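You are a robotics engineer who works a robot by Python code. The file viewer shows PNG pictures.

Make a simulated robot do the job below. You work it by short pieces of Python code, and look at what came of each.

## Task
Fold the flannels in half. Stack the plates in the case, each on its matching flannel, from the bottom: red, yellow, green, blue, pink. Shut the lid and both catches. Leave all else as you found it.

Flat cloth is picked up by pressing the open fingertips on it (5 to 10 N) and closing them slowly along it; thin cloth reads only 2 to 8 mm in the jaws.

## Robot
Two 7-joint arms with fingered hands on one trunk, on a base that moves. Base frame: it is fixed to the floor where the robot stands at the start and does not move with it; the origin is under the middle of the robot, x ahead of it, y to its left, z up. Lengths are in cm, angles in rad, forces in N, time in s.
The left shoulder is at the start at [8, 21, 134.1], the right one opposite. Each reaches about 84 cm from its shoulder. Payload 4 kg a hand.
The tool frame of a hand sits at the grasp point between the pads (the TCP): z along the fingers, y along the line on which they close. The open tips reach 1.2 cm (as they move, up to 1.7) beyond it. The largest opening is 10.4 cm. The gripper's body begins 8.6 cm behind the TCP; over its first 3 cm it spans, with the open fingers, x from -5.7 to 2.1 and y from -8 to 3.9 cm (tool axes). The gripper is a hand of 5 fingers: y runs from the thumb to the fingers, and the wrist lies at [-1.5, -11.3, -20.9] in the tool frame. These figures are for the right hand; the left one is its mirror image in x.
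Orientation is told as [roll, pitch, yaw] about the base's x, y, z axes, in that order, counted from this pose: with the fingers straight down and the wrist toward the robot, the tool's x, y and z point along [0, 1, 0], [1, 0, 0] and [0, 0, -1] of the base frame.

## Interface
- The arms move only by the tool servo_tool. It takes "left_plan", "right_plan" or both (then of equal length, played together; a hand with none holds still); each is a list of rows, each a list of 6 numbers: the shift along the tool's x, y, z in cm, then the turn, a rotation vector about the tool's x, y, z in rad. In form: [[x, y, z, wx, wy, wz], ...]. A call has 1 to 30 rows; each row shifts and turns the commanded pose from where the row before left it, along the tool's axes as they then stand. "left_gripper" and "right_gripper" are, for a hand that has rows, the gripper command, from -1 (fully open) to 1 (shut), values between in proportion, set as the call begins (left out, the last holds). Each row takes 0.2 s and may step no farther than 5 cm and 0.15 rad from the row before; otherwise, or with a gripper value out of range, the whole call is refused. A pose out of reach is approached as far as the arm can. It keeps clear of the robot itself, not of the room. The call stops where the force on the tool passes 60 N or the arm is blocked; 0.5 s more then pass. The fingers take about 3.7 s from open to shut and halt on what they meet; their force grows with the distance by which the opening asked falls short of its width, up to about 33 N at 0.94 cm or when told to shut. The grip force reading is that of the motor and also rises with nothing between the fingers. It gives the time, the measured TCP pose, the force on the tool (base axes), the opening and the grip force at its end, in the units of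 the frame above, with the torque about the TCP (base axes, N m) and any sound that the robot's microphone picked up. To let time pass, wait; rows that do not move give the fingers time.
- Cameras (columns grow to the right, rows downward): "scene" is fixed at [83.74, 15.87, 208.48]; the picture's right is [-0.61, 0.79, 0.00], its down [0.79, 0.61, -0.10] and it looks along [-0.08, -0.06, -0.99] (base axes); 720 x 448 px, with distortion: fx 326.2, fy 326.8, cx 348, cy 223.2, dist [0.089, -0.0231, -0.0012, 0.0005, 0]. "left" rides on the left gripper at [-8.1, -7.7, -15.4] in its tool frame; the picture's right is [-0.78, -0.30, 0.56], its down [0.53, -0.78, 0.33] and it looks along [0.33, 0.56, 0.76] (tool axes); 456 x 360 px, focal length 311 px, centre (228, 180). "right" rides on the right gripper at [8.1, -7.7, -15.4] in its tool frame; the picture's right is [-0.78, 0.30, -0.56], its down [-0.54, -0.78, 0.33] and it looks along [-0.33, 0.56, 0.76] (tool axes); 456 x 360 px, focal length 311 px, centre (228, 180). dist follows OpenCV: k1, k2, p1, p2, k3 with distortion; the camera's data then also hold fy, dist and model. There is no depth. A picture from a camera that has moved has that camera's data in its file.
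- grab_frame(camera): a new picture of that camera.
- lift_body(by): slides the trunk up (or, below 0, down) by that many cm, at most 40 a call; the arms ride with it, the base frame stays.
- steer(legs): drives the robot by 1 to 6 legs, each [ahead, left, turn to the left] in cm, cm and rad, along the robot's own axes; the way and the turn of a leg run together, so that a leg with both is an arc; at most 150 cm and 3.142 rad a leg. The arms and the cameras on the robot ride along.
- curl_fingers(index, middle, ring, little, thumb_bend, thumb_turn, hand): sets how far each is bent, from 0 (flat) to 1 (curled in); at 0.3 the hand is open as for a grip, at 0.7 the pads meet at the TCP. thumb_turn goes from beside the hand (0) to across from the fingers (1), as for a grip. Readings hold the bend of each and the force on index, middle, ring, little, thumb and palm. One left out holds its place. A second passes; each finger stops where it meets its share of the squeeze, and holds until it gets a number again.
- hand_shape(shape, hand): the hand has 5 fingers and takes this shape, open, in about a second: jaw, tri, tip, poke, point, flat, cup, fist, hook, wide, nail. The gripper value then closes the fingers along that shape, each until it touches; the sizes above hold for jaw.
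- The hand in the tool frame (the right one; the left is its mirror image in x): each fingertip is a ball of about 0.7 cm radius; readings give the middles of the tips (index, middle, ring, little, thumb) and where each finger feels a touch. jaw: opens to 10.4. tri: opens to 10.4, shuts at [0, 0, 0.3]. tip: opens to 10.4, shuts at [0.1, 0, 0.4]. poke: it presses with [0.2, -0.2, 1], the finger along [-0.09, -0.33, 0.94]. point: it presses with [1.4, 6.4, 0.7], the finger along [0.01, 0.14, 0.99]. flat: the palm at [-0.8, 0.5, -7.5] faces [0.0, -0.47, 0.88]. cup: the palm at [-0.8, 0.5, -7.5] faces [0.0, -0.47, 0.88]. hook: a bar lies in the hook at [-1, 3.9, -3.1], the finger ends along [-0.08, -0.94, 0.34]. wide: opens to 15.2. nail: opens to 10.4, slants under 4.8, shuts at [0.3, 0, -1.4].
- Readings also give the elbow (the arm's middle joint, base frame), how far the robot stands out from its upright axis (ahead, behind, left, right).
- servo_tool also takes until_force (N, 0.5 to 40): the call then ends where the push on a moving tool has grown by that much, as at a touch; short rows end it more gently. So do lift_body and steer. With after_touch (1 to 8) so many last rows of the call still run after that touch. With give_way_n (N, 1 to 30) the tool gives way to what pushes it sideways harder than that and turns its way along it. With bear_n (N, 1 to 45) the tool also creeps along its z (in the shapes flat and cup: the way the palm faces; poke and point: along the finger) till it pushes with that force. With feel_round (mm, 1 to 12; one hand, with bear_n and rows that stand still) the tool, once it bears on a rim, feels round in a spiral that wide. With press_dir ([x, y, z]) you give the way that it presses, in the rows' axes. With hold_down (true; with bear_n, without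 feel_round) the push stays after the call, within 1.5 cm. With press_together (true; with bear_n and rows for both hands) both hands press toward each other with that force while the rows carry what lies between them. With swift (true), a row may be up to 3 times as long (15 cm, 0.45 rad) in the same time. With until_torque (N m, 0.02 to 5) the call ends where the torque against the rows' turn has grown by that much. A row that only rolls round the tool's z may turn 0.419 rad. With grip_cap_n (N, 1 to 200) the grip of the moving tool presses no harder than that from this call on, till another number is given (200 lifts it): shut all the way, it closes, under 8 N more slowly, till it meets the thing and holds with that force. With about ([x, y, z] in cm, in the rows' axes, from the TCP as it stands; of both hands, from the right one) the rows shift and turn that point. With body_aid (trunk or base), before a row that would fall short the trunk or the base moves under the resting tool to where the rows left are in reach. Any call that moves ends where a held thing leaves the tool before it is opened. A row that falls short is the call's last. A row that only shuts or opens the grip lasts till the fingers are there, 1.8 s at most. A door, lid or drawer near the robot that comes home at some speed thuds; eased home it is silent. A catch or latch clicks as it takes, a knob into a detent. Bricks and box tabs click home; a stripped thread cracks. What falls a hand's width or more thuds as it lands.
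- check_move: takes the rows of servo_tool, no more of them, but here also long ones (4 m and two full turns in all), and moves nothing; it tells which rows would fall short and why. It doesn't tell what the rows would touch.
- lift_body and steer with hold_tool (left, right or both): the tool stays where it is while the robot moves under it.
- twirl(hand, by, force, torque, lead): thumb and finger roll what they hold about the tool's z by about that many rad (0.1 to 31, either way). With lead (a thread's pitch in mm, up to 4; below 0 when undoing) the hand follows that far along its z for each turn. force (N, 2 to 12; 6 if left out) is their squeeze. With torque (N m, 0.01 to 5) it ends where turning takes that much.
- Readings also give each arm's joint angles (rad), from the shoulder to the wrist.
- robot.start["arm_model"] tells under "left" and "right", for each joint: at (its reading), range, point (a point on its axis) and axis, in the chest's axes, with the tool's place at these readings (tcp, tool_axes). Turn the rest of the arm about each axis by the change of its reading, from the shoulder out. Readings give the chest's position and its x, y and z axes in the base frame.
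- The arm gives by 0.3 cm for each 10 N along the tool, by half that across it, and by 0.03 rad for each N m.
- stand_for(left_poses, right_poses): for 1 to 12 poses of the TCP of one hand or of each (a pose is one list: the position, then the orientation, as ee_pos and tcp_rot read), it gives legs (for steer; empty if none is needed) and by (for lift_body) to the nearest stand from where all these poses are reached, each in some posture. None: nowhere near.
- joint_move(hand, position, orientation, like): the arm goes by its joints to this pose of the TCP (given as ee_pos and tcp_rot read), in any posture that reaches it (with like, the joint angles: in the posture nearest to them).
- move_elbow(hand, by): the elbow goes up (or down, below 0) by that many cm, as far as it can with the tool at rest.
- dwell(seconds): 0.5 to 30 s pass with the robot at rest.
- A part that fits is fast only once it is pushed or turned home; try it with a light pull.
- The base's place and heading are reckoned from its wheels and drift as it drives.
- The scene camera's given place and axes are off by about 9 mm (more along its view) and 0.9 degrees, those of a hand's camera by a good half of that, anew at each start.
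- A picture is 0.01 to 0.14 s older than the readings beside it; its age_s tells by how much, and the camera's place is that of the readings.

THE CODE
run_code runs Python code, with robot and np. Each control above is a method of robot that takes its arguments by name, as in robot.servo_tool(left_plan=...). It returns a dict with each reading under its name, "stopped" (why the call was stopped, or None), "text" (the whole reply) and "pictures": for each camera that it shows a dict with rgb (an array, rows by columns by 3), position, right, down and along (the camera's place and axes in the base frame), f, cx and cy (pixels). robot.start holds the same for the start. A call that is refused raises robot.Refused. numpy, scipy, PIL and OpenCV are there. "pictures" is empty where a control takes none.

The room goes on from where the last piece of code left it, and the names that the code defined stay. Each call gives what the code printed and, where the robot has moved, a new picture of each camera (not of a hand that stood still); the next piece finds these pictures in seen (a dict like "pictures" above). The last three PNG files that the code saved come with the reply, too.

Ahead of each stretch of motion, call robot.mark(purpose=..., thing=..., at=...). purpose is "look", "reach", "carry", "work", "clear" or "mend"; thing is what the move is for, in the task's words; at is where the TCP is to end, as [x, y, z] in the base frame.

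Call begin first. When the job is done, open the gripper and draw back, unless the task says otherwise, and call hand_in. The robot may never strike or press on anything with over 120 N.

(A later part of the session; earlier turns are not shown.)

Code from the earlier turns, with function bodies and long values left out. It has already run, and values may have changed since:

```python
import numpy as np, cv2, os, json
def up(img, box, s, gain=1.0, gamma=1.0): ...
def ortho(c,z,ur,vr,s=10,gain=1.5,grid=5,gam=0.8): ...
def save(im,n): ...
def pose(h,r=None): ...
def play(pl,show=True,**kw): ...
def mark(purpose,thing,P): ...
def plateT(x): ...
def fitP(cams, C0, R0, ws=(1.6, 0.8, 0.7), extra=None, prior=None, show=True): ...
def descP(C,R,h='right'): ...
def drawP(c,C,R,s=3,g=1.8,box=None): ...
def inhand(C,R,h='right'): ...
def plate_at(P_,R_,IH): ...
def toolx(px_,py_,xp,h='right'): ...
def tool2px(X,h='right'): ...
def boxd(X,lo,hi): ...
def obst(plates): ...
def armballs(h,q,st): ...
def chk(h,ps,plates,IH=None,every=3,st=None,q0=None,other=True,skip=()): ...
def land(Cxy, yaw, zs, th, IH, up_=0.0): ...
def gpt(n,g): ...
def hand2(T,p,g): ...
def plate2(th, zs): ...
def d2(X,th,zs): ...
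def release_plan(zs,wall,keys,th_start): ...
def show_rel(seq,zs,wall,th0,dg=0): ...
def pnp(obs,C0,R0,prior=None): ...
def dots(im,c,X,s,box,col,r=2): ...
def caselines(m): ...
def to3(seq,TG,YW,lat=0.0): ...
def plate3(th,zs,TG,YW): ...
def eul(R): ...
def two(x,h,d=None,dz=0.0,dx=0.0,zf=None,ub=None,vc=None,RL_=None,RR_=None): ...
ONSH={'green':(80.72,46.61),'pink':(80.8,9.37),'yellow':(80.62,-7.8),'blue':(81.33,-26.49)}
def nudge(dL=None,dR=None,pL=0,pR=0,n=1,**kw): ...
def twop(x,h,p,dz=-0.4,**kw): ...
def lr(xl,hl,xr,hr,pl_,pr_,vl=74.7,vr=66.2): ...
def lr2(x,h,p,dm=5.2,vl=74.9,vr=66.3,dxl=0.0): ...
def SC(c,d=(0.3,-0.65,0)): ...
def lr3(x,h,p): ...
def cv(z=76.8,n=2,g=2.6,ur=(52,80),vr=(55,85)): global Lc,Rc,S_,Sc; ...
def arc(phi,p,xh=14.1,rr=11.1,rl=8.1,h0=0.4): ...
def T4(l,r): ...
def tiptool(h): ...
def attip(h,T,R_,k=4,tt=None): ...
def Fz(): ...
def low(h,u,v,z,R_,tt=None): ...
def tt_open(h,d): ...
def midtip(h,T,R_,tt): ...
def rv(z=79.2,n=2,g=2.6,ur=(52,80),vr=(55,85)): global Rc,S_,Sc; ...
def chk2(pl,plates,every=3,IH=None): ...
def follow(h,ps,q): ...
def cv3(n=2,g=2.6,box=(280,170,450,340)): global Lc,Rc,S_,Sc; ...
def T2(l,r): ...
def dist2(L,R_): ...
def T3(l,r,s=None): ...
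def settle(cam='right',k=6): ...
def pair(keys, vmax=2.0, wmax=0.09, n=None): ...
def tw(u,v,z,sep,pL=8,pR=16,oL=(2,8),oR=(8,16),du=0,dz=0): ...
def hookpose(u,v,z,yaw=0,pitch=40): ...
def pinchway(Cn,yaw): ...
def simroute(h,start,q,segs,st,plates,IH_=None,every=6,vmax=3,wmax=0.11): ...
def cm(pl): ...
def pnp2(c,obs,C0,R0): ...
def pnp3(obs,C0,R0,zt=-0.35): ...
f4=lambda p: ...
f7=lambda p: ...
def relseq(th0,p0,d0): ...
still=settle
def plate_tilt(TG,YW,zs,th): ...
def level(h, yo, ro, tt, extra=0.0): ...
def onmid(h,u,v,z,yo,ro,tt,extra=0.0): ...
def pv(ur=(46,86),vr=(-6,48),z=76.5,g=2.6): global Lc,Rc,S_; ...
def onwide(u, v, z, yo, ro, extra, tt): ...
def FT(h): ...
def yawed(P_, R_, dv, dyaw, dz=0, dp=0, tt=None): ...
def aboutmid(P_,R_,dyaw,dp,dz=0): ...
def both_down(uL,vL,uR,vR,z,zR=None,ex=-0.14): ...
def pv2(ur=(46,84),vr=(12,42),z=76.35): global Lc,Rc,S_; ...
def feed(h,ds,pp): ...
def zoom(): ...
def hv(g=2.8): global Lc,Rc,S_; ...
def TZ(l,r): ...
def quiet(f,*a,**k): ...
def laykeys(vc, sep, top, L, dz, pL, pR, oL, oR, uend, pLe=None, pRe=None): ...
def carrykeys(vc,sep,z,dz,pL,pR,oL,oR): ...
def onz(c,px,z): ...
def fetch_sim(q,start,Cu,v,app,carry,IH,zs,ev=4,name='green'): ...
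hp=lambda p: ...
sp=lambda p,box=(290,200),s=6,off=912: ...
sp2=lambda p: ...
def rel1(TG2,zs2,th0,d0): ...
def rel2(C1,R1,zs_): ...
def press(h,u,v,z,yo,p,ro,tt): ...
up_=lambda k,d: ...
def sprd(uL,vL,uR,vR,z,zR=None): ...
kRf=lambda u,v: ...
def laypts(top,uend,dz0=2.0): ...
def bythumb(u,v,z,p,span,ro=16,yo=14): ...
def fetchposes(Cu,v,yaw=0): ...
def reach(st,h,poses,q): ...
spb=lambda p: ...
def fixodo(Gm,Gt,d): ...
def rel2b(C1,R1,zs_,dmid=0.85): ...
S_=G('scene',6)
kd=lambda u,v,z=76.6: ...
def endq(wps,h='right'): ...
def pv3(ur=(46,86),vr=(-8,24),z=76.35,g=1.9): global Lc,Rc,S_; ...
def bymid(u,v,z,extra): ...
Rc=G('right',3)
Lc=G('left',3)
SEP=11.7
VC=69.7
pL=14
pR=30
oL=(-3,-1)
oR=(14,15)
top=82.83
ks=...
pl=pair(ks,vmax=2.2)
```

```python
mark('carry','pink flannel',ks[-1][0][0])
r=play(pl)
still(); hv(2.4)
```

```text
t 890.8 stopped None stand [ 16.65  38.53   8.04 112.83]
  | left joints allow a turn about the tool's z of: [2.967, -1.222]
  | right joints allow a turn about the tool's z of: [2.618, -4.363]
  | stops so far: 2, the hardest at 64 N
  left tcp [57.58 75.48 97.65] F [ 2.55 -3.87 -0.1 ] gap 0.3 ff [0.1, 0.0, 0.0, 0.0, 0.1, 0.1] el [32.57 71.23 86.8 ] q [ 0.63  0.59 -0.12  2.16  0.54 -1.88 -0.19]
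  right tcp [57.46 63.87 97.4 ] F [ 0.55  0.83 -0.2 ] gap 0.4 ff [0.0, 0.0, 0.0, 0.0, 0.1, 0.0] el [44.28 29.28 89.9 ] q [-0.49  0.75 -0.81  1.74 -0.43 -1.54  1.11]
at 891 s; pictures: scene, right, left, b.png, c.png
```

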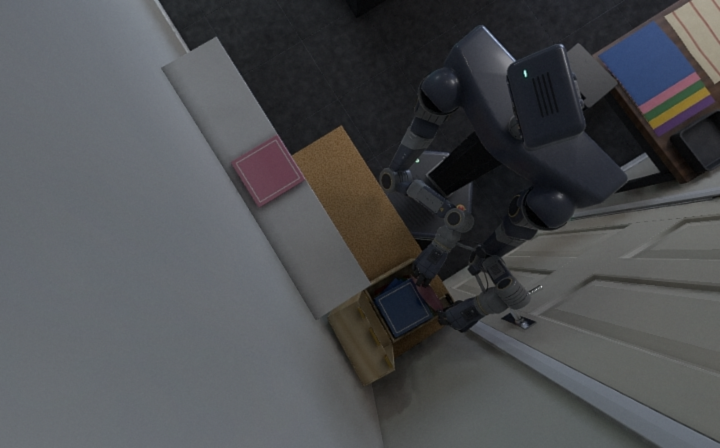

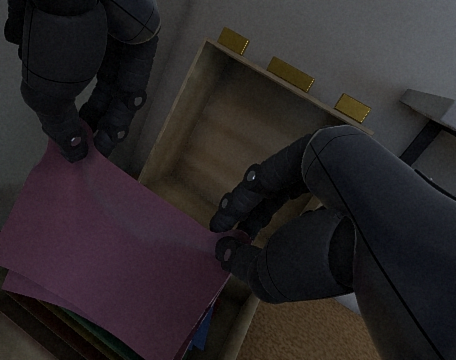

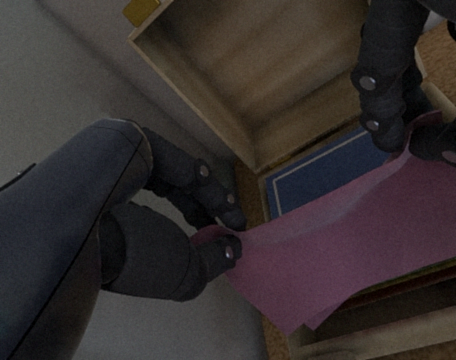

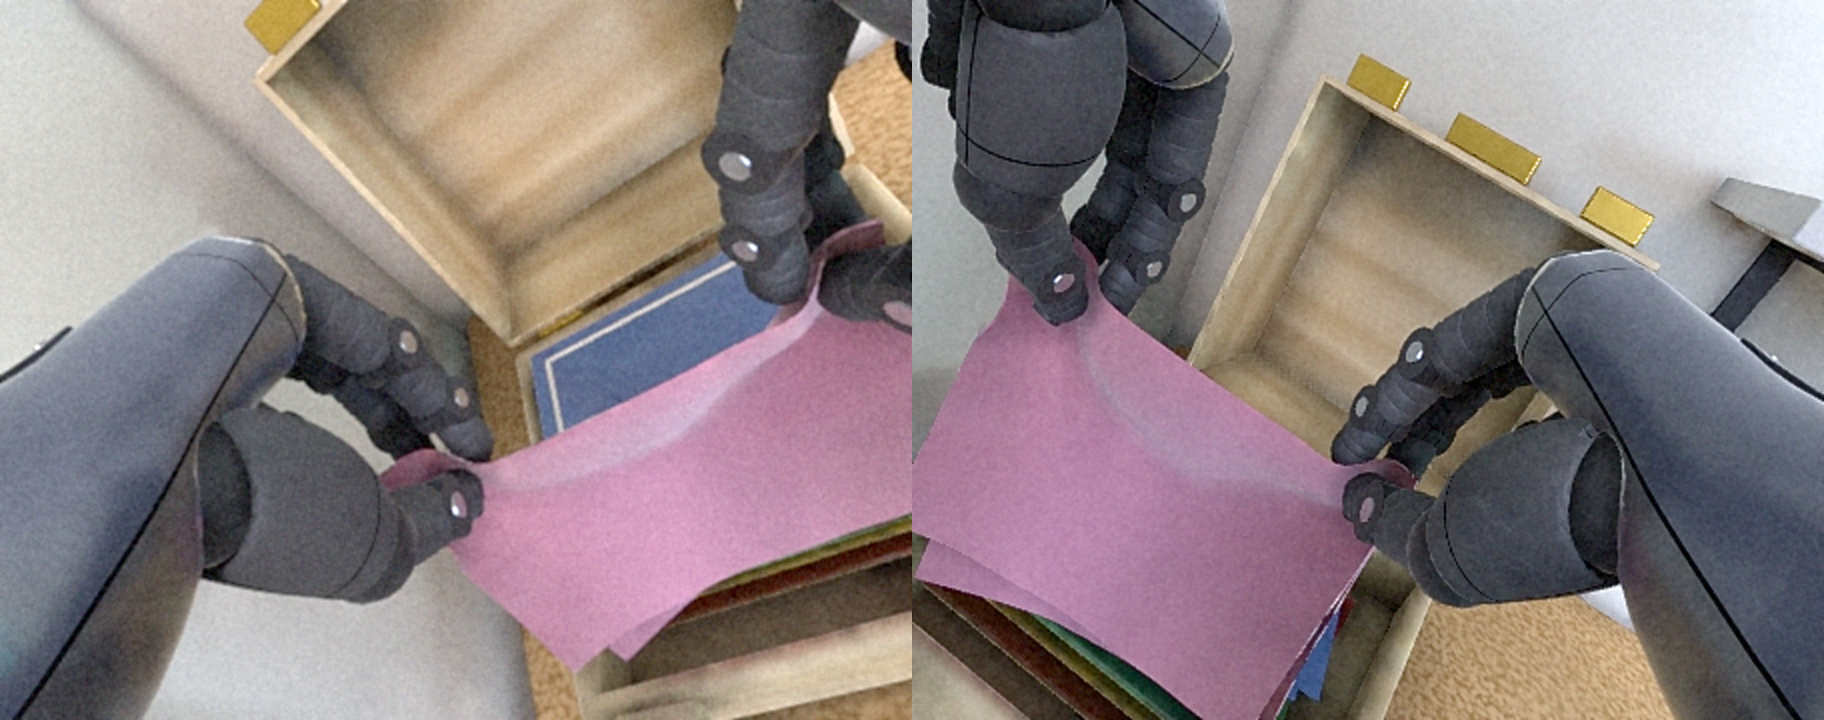

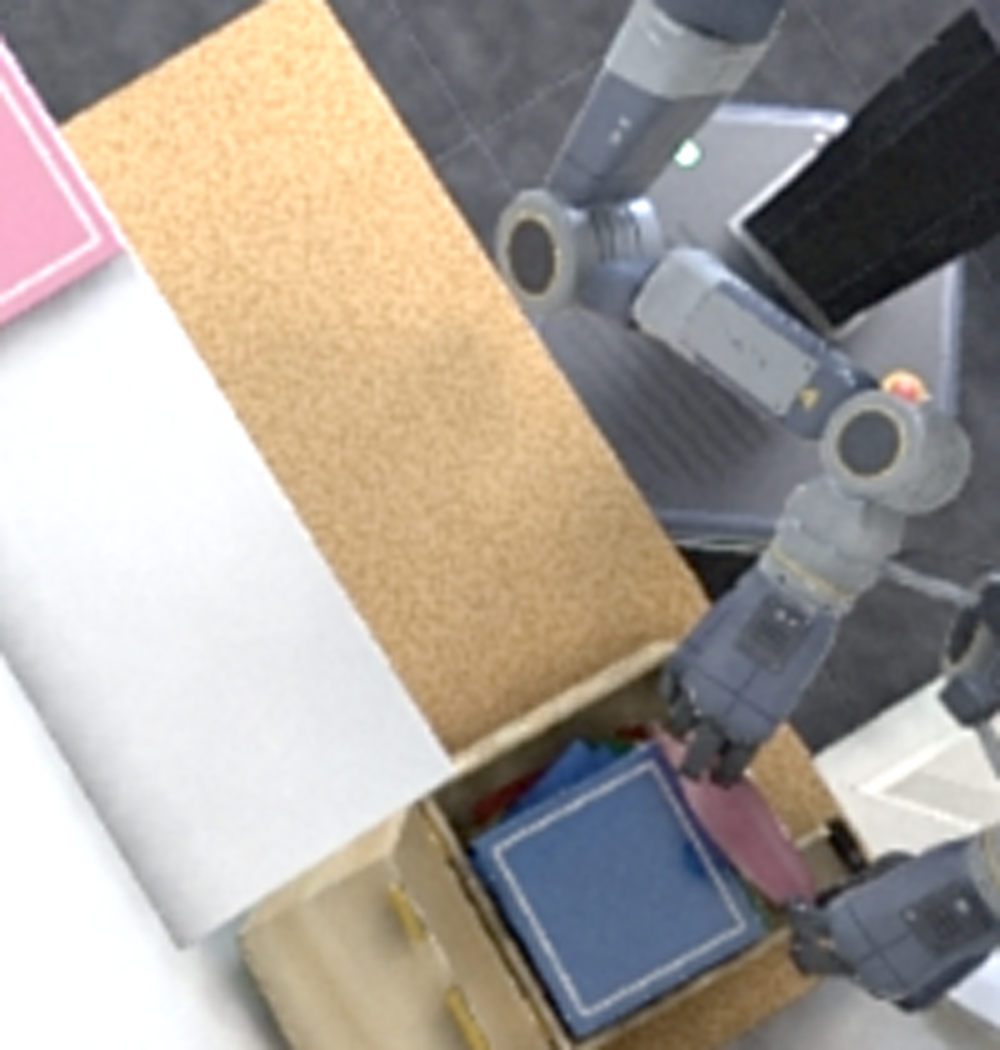

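```python
R_tabs=Rc; L_tabs=Lc
print('far-flap left',T2((628,660),(918,580))); print('near-flap left',T2((573,670),(906,532)))
print('lid corner',T2((256,74),(1325,75)))
for nm,px in (('a',(573,670)),):
    for z in (85,85.5,86): print(z,onz(Lc,(px[0]/2,px[1]/2),z))
for z in (84.5,85,85.5): print('right corner',z,onz(Rc,((1250-912)/2,735/2),z))
ks=laypts(top,70.2,0.2)
pl=pair(ks,vmax=1.3)
print(len(pl['left']),cm(pl)[0]); print(chk2(pl,ONSH,3))
```

```text
far-flap left (array([55.6 , 77.36, 82.63]), [array([ 0.1, -0.1]), array([-0.1, -0. ])])
near-flap left (array([55.15, 78.35, 85.38]), [array([ 3.9, -2.7]), array([-5.1, -2.6])])
lid corner (array([ 83.1 ,  80.18, 104.61]), [array([-0.5,  0.7]), array([0.7, 0.3])])
85 [55.19 78.95 85.  ]
85.5 [55.02 78.7  85.5 ]
86 [54.85 78.45 86.  ]
right corner 84.5 [57.04 62.71 84.5 ]
right corner 85 [56.71 62.74 85.  ]
right corner 85.5 [56.38 62.77 85.5 ]
18 every row is in reach
 0  l [57.2 75.5 97.3] q[ 0.6  0.6 -0.1  2.1  0.5 -1.9 -0.2] 3.0 lever#23 r [57.1 63.9 97.1] q[-0.5  0.7 -0.8  1.7 -0.4 -1.5  1.1] 9.4 table#18 | apart 1.9
 3  l [56.8 75.6 94.3] q[ 0.6  0.5 -0.1  2.2  0.5 -1.8 -0.3] 2.8 lever#24 r [56.8 63.8 94.1] q[-0.5  0.7 -0.8  1.7 -0.5 -1.5  1.2] 8.2 k1#11 | apart 1.8
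 6  l [60.5 75.6 93.3] q[ 0.6  0.5 -0.2  2.   0.4 -1.7 -0.3] 2.7 lever#24 r [60.4 63.8 93.1] q[-0.4  0.7 -0.8  1.6 -0.4 -1.4  1.1] 8.5 table#18 | apart 1.6
 8  l [62.6 75.5 92. ] q[ 0.6  0.5 -0.2  2.   0.4 -1.6 -0.3] 3.1 lever#24 r [62.5 63.9 91.8] q[-0.4  0.7 -0.8  1.6 -0.4 -1.3  1.1] 8.4 table#18 | apart 1.4
 9  l [63.5 75.5 91.2] q[ 0.6  0.5 -0.2  1.9  0.4 -1.5 -0.3] 3.5 lever#24 r [63.4 63.9 91. ] q[-0.4  0.7 -0.8  1.6 -0.4 -1.3  1.1] 8.4 table#18 | apart 1.3
10  l [64.5 75.6 90.4] q[ 0.5  0.5 -0.2  1.9  0.4 -1.5 -0.3] 3.9 lever#24 r [64.3 63.8 90.2] q[-0.4  0.7 -0.8  1.5 -0.4 -1.2  1.1] 8.3 table#18 | apart 1.2
11  l [65.4 75.5 89.5] q[ 0.5  0.5 -0.2  1.9  0.4 -1.5 -0.3] 4.3 lever#24 r [65.2 63.9 89.4] q[-0.3  0.7 -0.8  1.5 -0.4 -1.2  1.1] 8.0 cR#8 | apart 1.1
12  l [66.2 75.5 88.6] q[ 0.5  0.5 -0.2  1.8  0.4 -1.4 -0.3] 4.8 lever#24 r [66.  63.9 88.5] q[-0.3  0.7 -0.8  1.5 -0.3 -1.2  1.1] 7.3 cR#8 | apart 1.0
13  l [67.1 75.6 87.8] q[ 0.5  0.5 -0.2  1.8  0.4 -1.4 -0.3] 5.3 lever#24 r [66.9 63.8 87.7] q[-0.3  0.7 -0.8  1.4 -0.3 -1.1  1.1] 6.6 cR#8 | apart 0.9
14  l [68.1 75.6 87. ] q[ 0.5  0.5 -0.2  1.8  0.4 -1.3 -0.3] 5.4 cL#8 r [67.9 63.8 87. ] q[-0.3  0.7 -0.8  1.4 -0.3 -1.1  1.1] 6.0 cR#8 | apart 0.8
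15  l [69.1 75.6 86.3] q[ 0.5  0.5 -0.2  1.7  0.3 -1.3 -0.3] 4.8 cL#8 r [68.9 63.8 86.3] q[-0.3  0.7 -0.8  1.4 -0.3 -1.1  1.1] 5.2 lidlo#6 | apart 0.6
16  l [69.9 75.6 85.8] q[ 0.5  0.5 -0.2  1.7  0.3 -1.3 -0.3] 4.1 lidlo#6 r [69.7 63.8 85.8] q[-0.3  0.7 -0.8  1.3 -0.3 -1.   1.1] 4.3 lidlo#6 | apart 0.6
17  l [70.3 75.6 85.6] q[ 0.5  0.5 -0.2  1.7  0.3 -1.3 -0.3] 3.7 lidlo#6 r [70.1 63.9 85.6] q[-0.3  0.7 -0.8  1.3 -0.3 -1.   1.1] 3.8 lidlo#6 | apart 0.5
0.5303659834095757
at 891 s; pictures: scene
```

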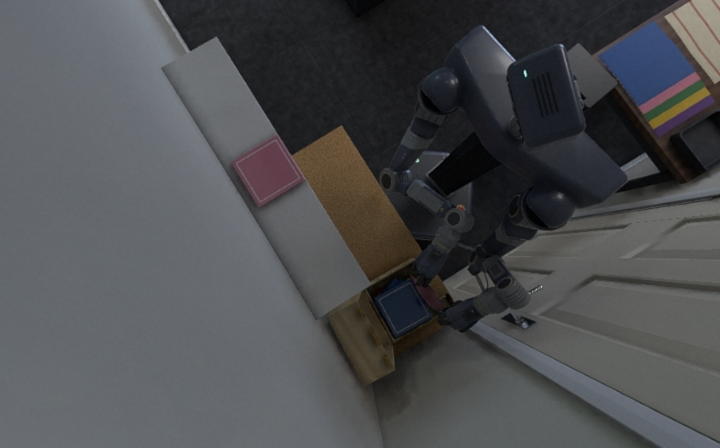

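```python
oR=(14,18)
K=lambda u,z,du=0.8,dz=0.2,dp=0,v=None:tw(u,VC if v is None else v,z,SEP,pL,pR-dp,oL,oR,du,dz)
ks=[K(60.0,96.8,0.4),K(63.2,95.9,0.8)]
pl=pair(ks,vmax=1.0)
print(len(pl['left']),cm(pl)[0]); w=chk2(pl,ONSH,3); print(w)
if w>1.2:
    mark('carry','pink flannel',(70.2,75.5,85.6))
    r=play(pl); still(); hv(2.6)
```

```text
9 every row is in reach
 0  l [57.9 75.5 97.6] q[ 0.6  0.6 -0.1  2.1  0.5 -1.9 -0.2] 2.9 lever#23 r [57.7 63.9 97.3] q[-0.5  0.7 -0.8  1.7 -0.4 -1.5  1.1] 9.5 table#18 | apart 2.0
 3  l [60.2 75.5 96.9] q[ 0.6  0.6 -0.2  2.1  0.5 -1.8 -0.2] 3.0 lever#23 r [59.8 63.9 96.7] q[-0.4  0.7 -0.8  1.7 -0.4 -1.4  1.1] 9.0 table#18 | apart 2.4
 6  l [62.7 75.6 96.2] q[ 0.6  0.6 -0.2  2.   0.4 -1.7 -0.2] 3.1 lever#23 r [62.  63.8 96. ] q[-0.4  0.7 -0.8  1.7 -0.3 -1.3  1.1] 8.9 table#18 | apart 2.6
 8  l [63.6 75.6 96. ] q[ 0.5  0.6 -0.2  1.9  0.4 -1.7 -0.2] 3.2 lever#23 r [62.8 63.8 95.8] q[-0.4  0.7 -0.8  1.6 -0.3 -1.3  1.1] 8.9 table#18 | apart 2.7
1.9715125338713335
t 893.2 stopped None stand [ 16.65  38.53   8.04 112.85]
  | left joints allow a turn about the tool's z of: [3.316, -1.396]
  | right joints allow a turn about the tool's z of: [2.618, -4.189]
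  | stops so far: 2, the hardest at 64 N
  left tcp [63.62 75.59 95.98] F [ 2.07 -3.72  0.8 ] gap 0.3 ff [0.0, 0.0, 0.0, 0.0, 0.0, 0.1] el [33.88 70.87 87.3 ] q [ 0.55  0.62 -0.18  1.98  0.43 -1.71 -0.18]
  right tcp [62.81 63.84 95.83] F [1.06 0.59 0.3 ] gap 0.4 ff [0.0, 0.0, 0.0, 0.1, 0.0, 0.0] el [44.89 27.05 89.5 ] q [-0.37  0.73 -0.78  1.67 -0.34 -1.33  1.1 ]
at 894 s; pictures: scene, right, left, b.png, c.png
```

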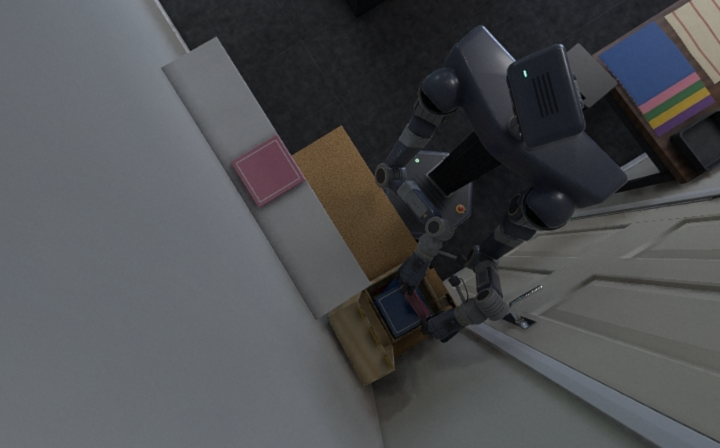

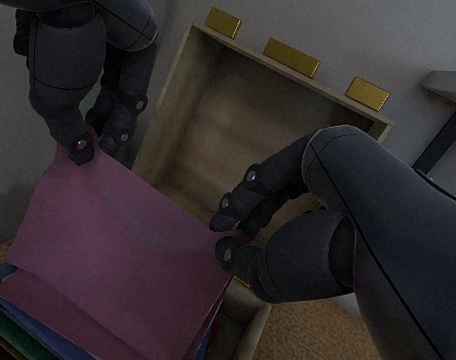

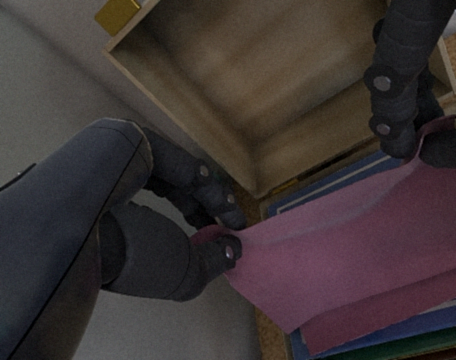

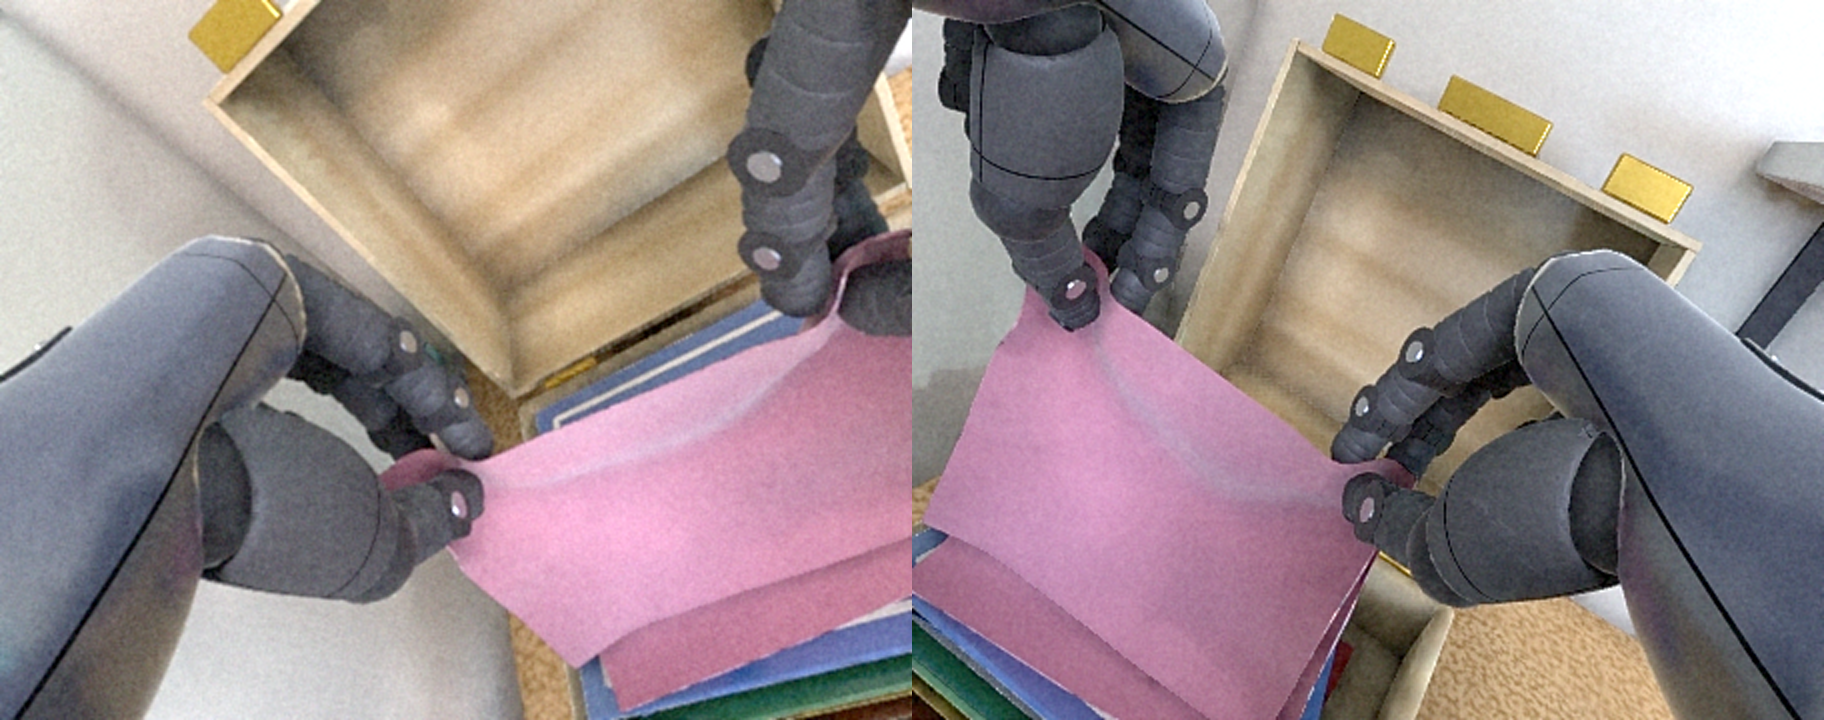

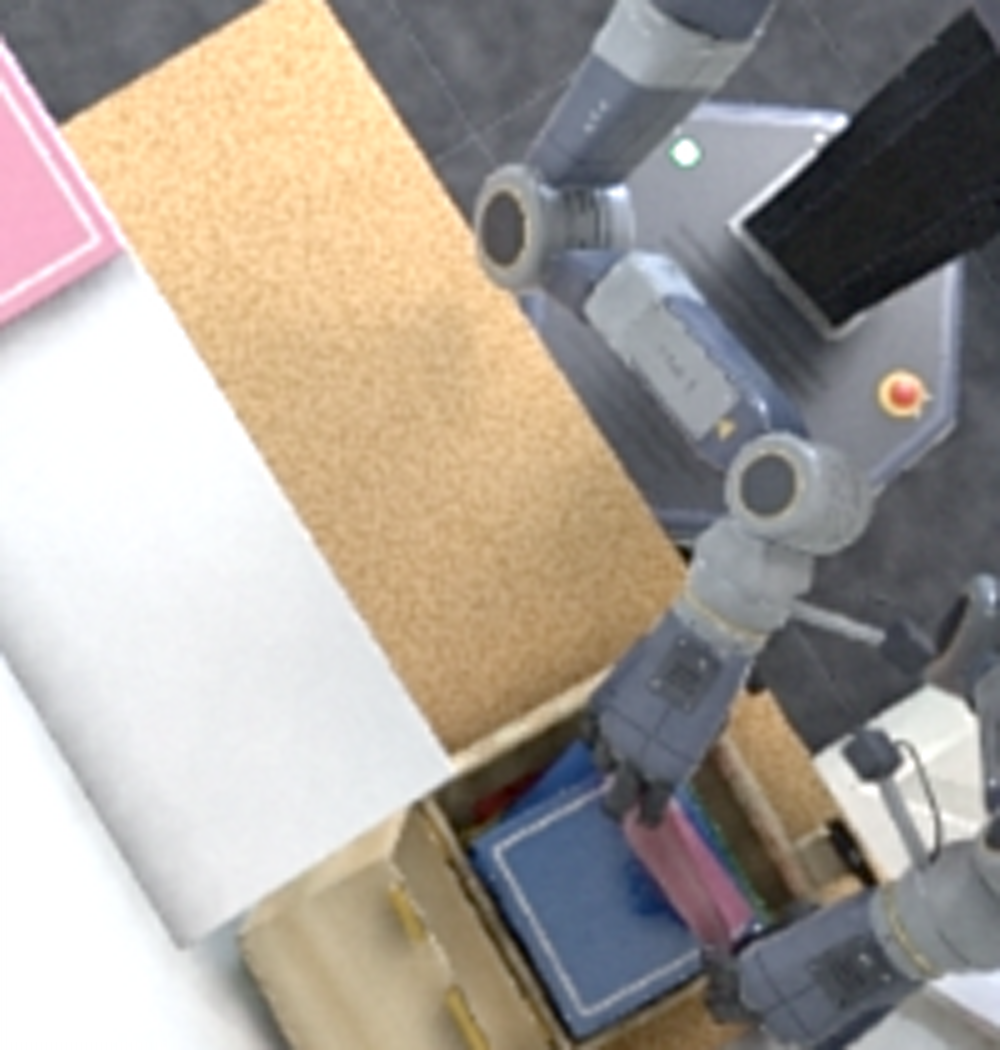

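```python
R_tabs2=Rc; L_tabs2=Lc
print('near-left',T2((577,668),(925,523)))
zc=83.05
for nm,c,px in (('far-left',Lc,(622,712)),('far-mid',Lc,(760,655)),('far-r',Lc,(910,597)),('farR1',Rc,(915-912,590)),('farR2',Rc,(1000-912,645)),('farR3',Rc,(1100-912,718))):
    print(nm,onz(c,(px[0]/2,px[1]/2),zc))
for z in (83.5,84,84.5):
    print(z,[onz(c,(px[0]/2,px[1]/2),z).tolist() for c,px in ((Lc,(700,608)),(Lc,(910,541)),(Rc,(1050-912,595)),(Rc,(1200-912,705)))])
save(np.hstack([ortho(c,83.05,(52,72),(58,82),25,2.6) for c in (Lc,Rc,SC(S_))]),'a.png')
```

```text
near-left (array([60.77, 78.31, 84.48]), [array([ 0.2, -0.2]), array([-0.3, -0.1])])
far-left [59.14 77.55 83.05]
far-mid [59.52 71.69 83.05]
far-r [59.75 66.36 83.05]
farR1 [59.36 76.85 83.05]
farR2 [59.51 72.89 83.05]
farR3 [59.45 68.2  83.05]
83.5 [[61.6, 72.99, 83.5], [61.25, 65.41, 83.5], [61.86, 72.94, 83.5], [61.63, 65.44, 83.5]]
84 [[61.43, 72.86, 84.0], [61.08, 65.43, 84.0], [61.54, 72.74, 84.0], [61.32, 65.4, 84.0]]
84.5 [[61.25, 72.73, 84.5], [60.91, 65.44, 84.5], [61.22, 72.53, 84.5], [61.01, 65.35, 84.5]]
at 894 s; pictures: a.png
```

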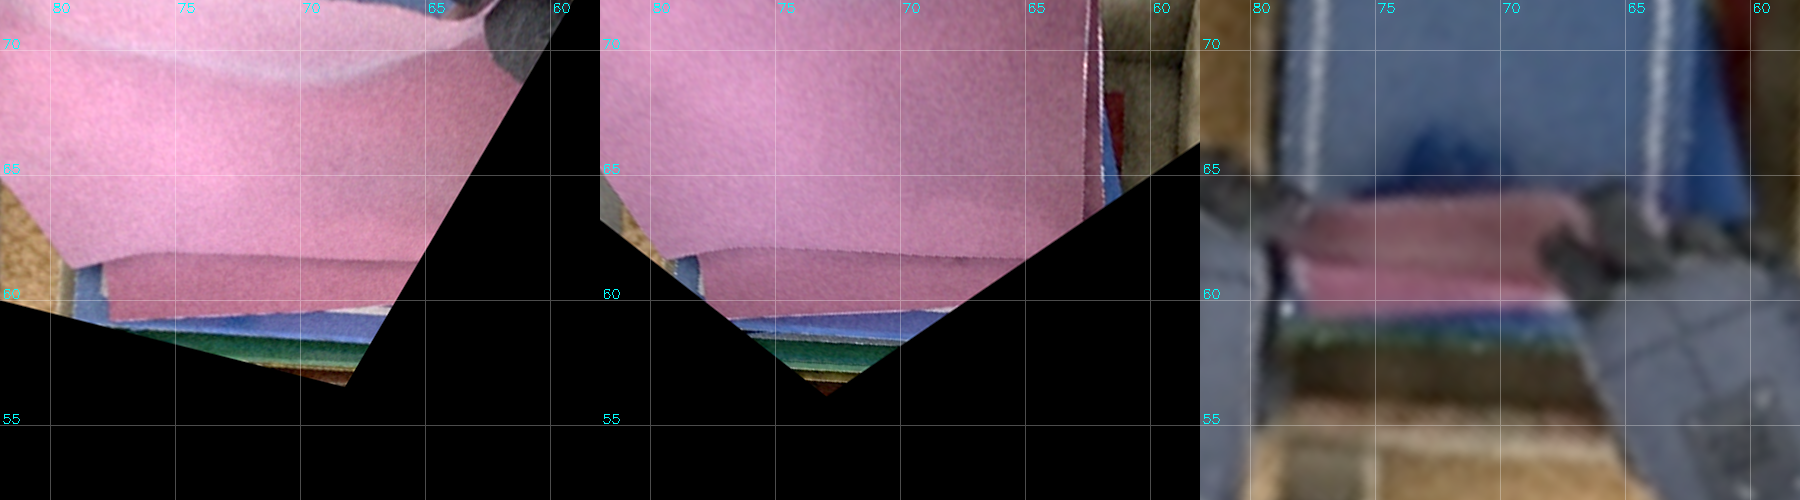

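```python
ks=[K(62.2,95.3,0.6),K(61.7,94.4,0.4),K(62.0,93.4,0.4)]
pl=pair(ks,vmax=0.7)
print(len(pl['left']),cm(pl)[0]); w=quiet(chk2,pl,ONSH,3); print(w)
def ov(g=2.6,ur=(54,78),z=83.1):
    hv(g); save(np.hstack([ortho(c,z,ur,(58,82),25,g) for c in (Lc,Rc,SC(S_))]),'c.png')
if w>1.2:
    r=play(pl); still(); ov()
```

```text
7 every row is in reach
2.4103607304378265
t 895.5 stopped None stand [ 16.65  38.53   8.04 112.85]
  | left joints allow a turn about the tool's z of: [3.491, -1.571]
  | right joints allow a turn about the tool's z of: [2.618, -4.189]
  | stops so far: 2, the hardest at 64 N
  left tcp [62.13 75.51 93.45] F [ 1.84 -3.06  1.2 ] gap 0.3 ff [0.0, 0.0, 0.0, 0.1, 0.0, 0.0] el [31.4 69.2 85.7] q [ 0.57  0.51 -0.17  2.02  0.43 -1.66 -0.24]
  right tcp [61.8  63.83 93.23] F [0.81 0.4  1.  ] gap 0.4 ff [0.1, 0.0, 0.0, 0.0, 0.0, 0.0] el [43.44 26.08 88.2 ] q [-0.37  0.65 -0.81  1.67 -0.42 -1.29  1.15]
at 896 s; pictures: scene, right, left, b.png, c.png
```

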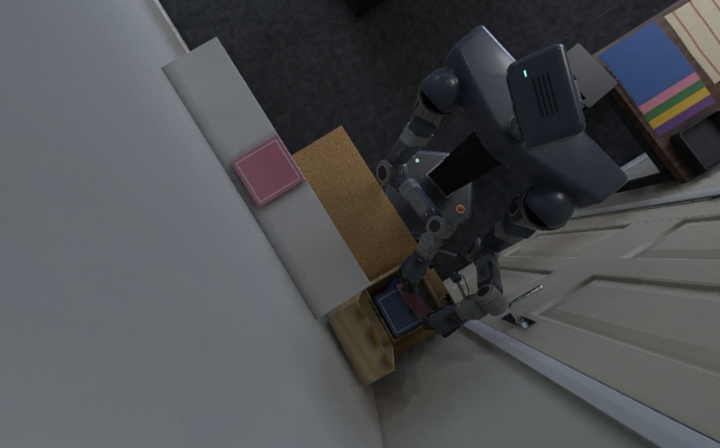

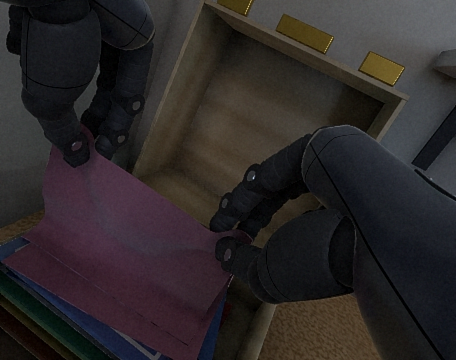

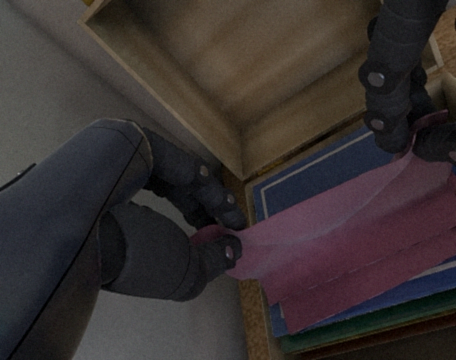

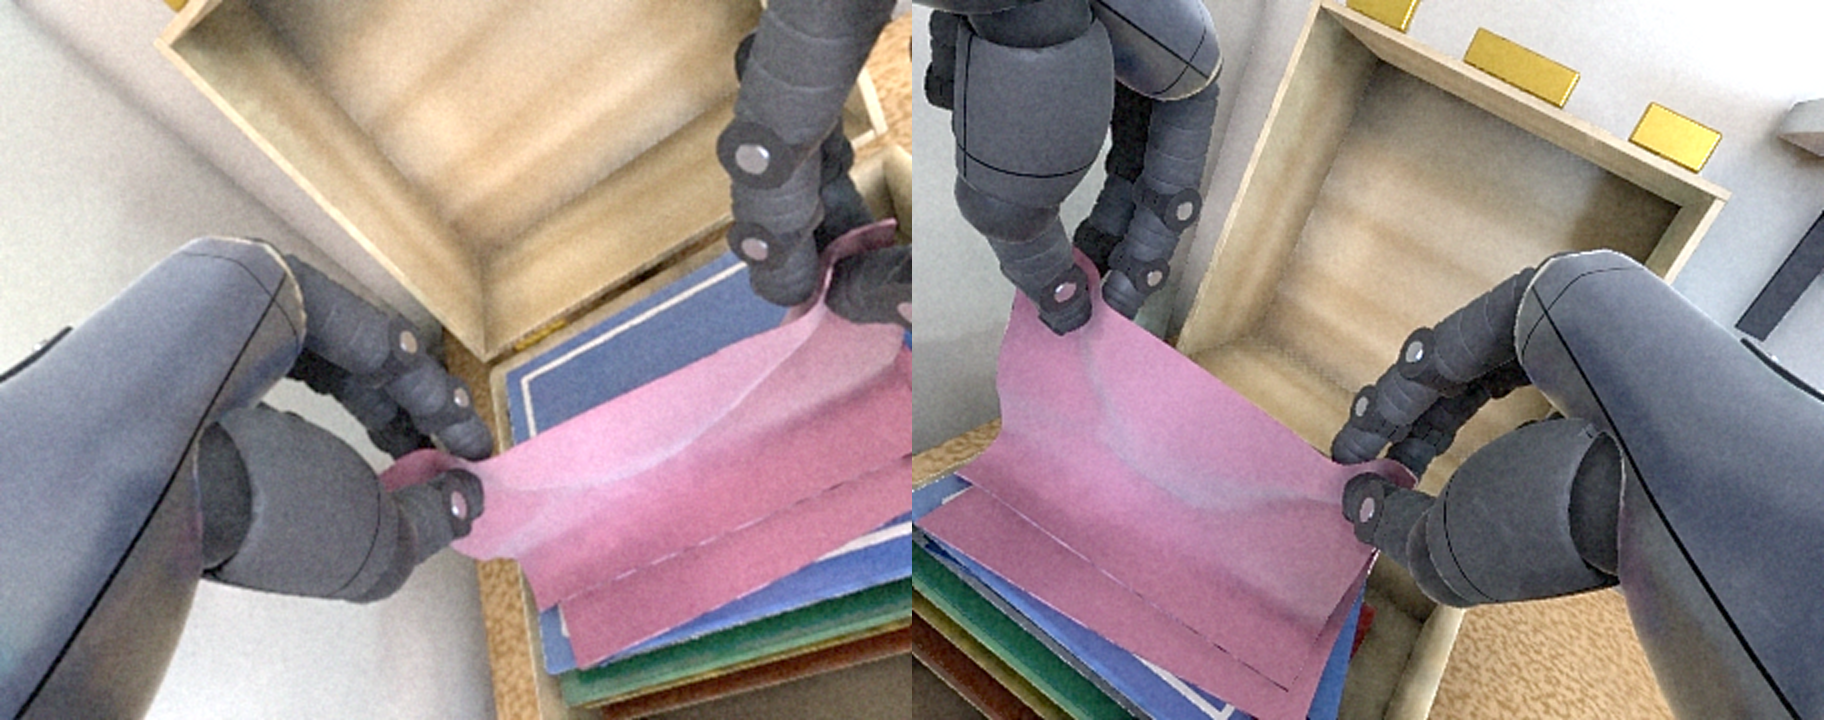

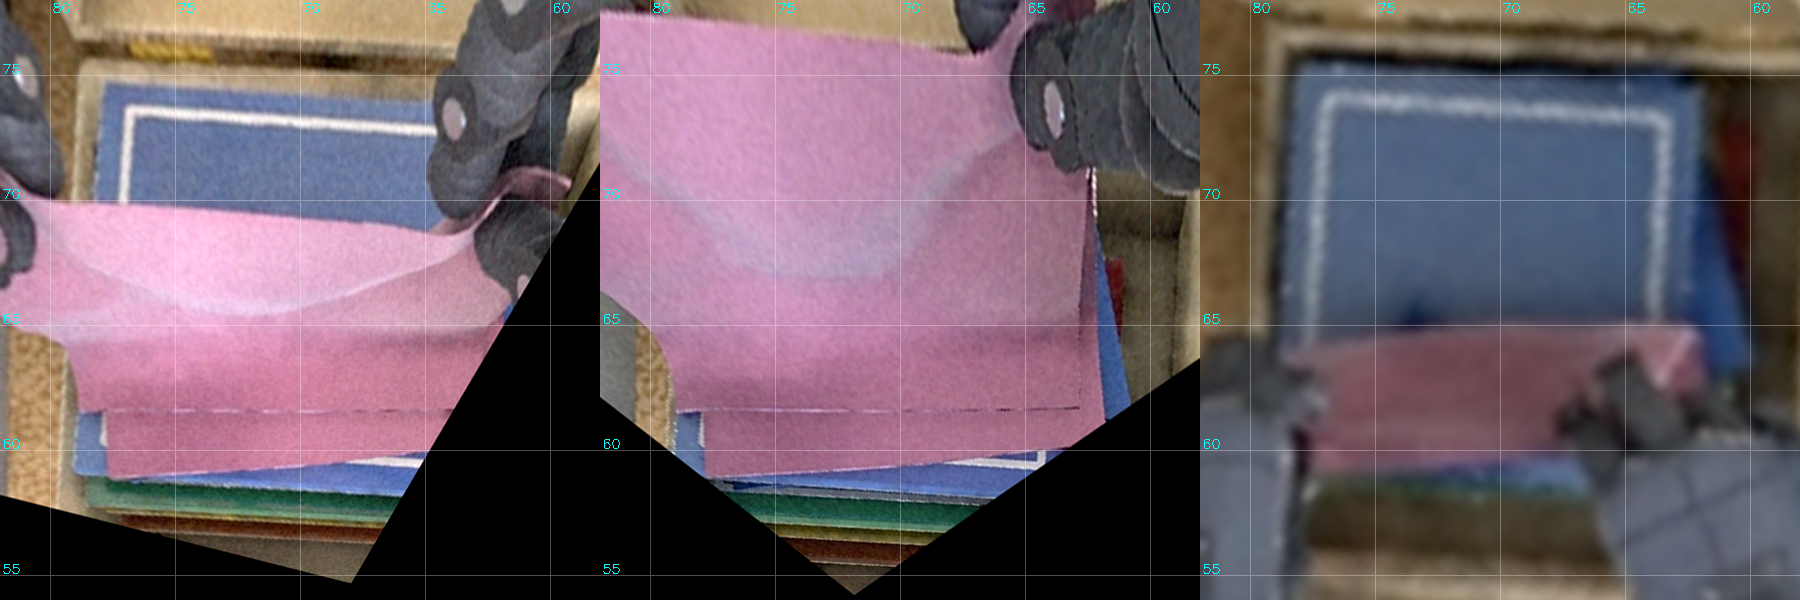

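```python
ks=[K(61.8,95.2,0.3),K(61.2,96.5,0.0,v=69.55),K(60.3,96.5,-0.5,v=69.3)]
pl=pair(ks,vmax=0.8)
print(len(pl['left']),cm(pl)[0]); w=quiet(chk2,pl,ONSH,3); print(w)
if w>1.2:
    mark('mend','pink flannel',ks[-1][0][0])
    r=play(pl); still(); ov()
```

```text
8 every row is in reach
1.7667175472551389
t 897.6 stopped None stand [ 16.65  38.53   8.04 112.85]
  | left joints allow a turn about the tool's z of: [3.316, -1.396]
  | right joints allow a turn about the tool's z of: [2.793, -4.189]
  | stops so far: 2, the hardest at 64 N
  left tcp [60.06 75.22 96.55] F [ 1.31 -1.87  0.7 ] gap 0.3 ff [0.1, 0.0, 0.0, 0.0, 0.0, 0.0] el [32.48 70.88 86.7 ] q [ 0.61  0.58 -0.18  2.1   0.47 -1.79 -0.18]
  right tcp [60.6  63.51 96.4 ] F [ 0.58  0.74 -0.3 ] gap 0.4 ff [0.0, 0.0, 0.0, 0.1, 0.1, 0.1] el [44.29 27.25 89.1 ] q [-0.4   0.7  -0.79  1.73 -0.37 -1.39  1.1 ]
at 898 s; pictures: scene, right, left, b.png, c.png
```

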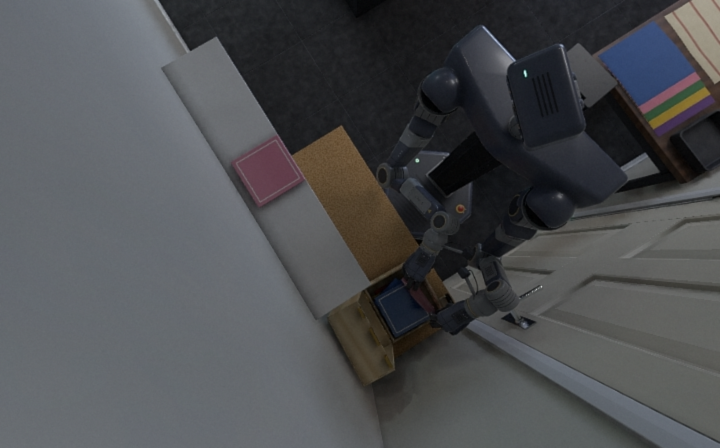

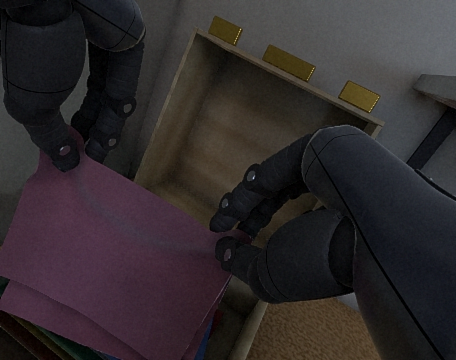

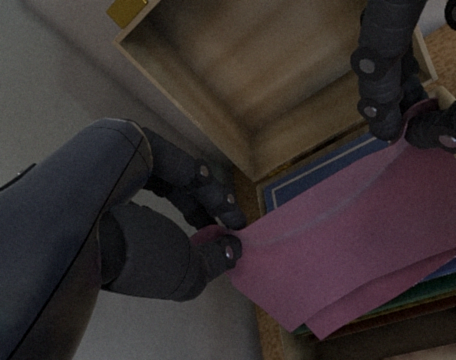

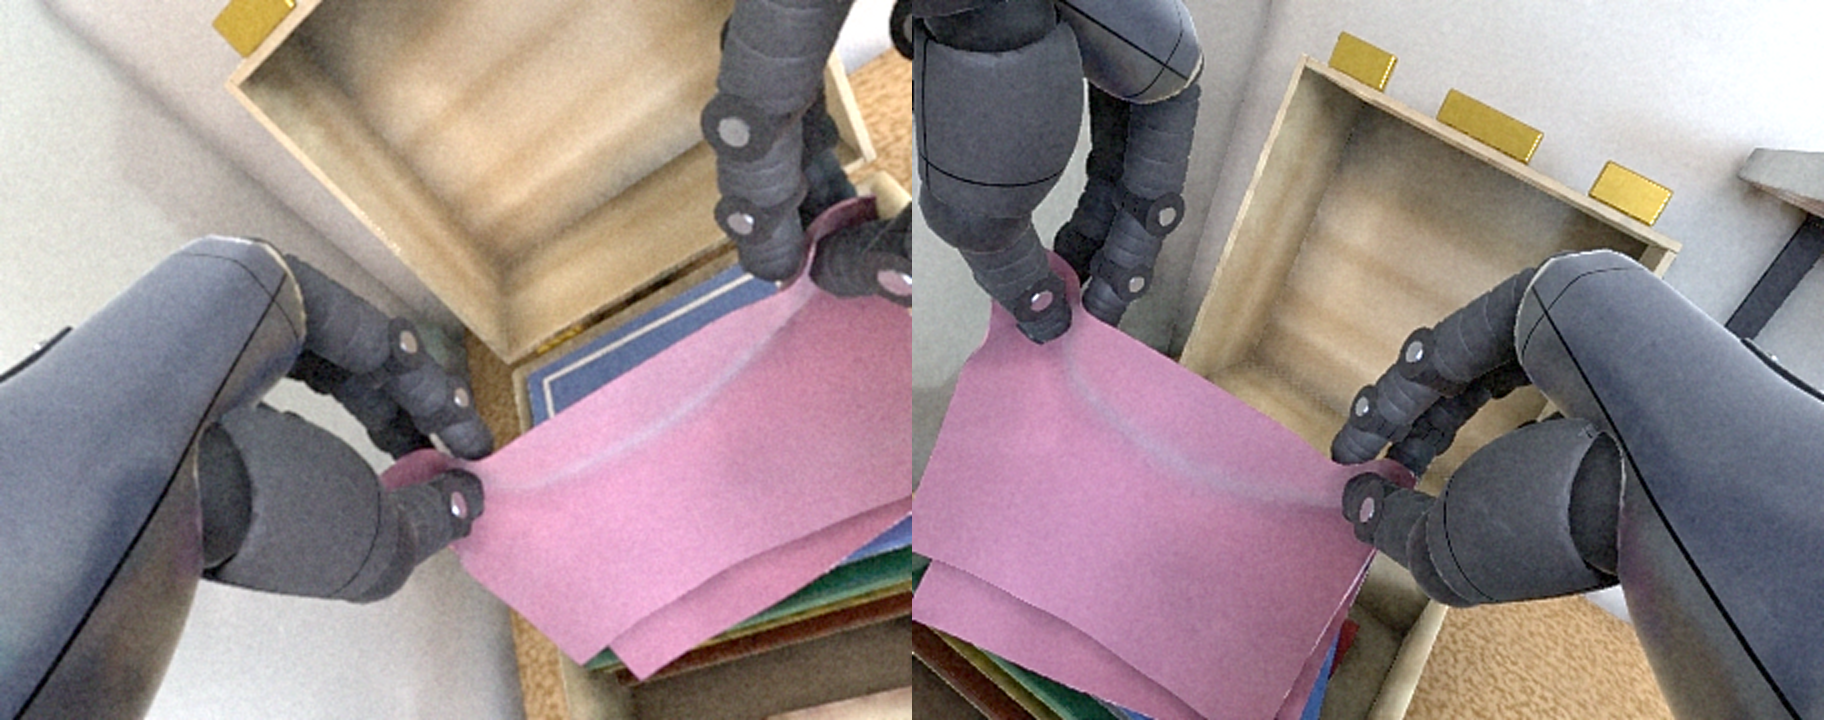

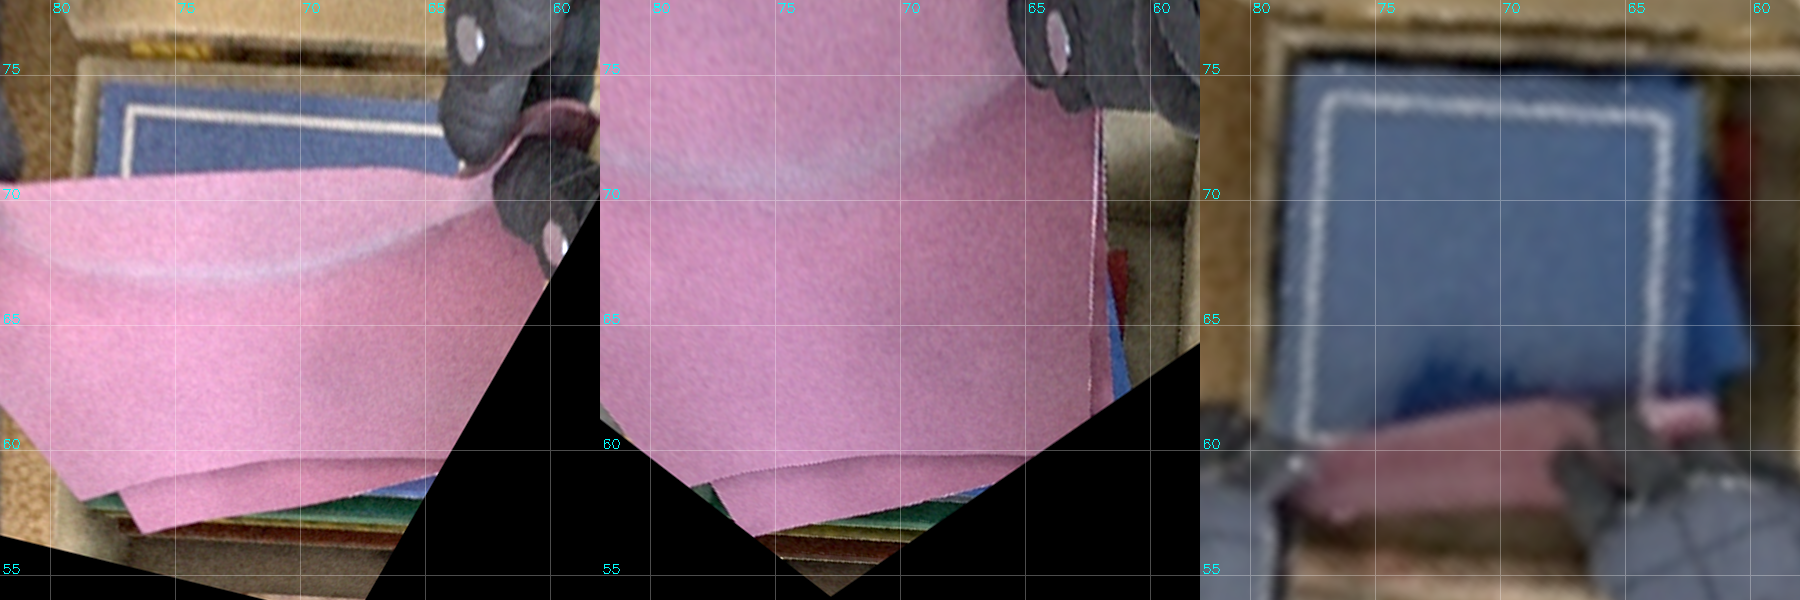

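```python
ks=[K(62.2,96.3,1.2,0.2,v=69.5),K(63.55,96.15,2.3,0.2,v=69.6)]
pl=pair(ks,vmax=0.8)
print(len(pl['left']),cm(pl)[0]); w=quiet(chk2,pl,ONSH,3); print(w)
if w>1.2:
    r=play(pl); still(); ov()
```

```text
8 every row is in reach
1.8130597469951706
t 899.7 stopped None stand [ 16.65  38.53   8.04 112.86]
  | left joints allow a turn about the tool's z of: [3.316, -1.396]
  | right joints allow a turn about the tool's z of: [2.618, -4.189]
  | stops so far: 2, the hardest at 64 N
  left tcp [64.71 75.4  96.32] F [-2.88 -4.43  1.6 ] gap 0.3 ff [0.0, 0.0, 0.1, 0.1, 0.0, 0.1] el [34.24 71.32 87.7 ] q [ 0.55  0.64 -0.21  1.95  0.43 -1.69 -0.16]
  right tcp [62.38 63.77 96.12] F [2.06 1.37 0.2 ] gap 0.4 ff [0.0, 0.0, 0.1, 0.0, 0.1, 0.0] el [45.06 26.9  89.6 ] q [-0.37  0.73 -0.8   1.68 -0.34 -1.34  1.1 ]
at 900 s; pictures: scene, right, left, b.png, c.png
```

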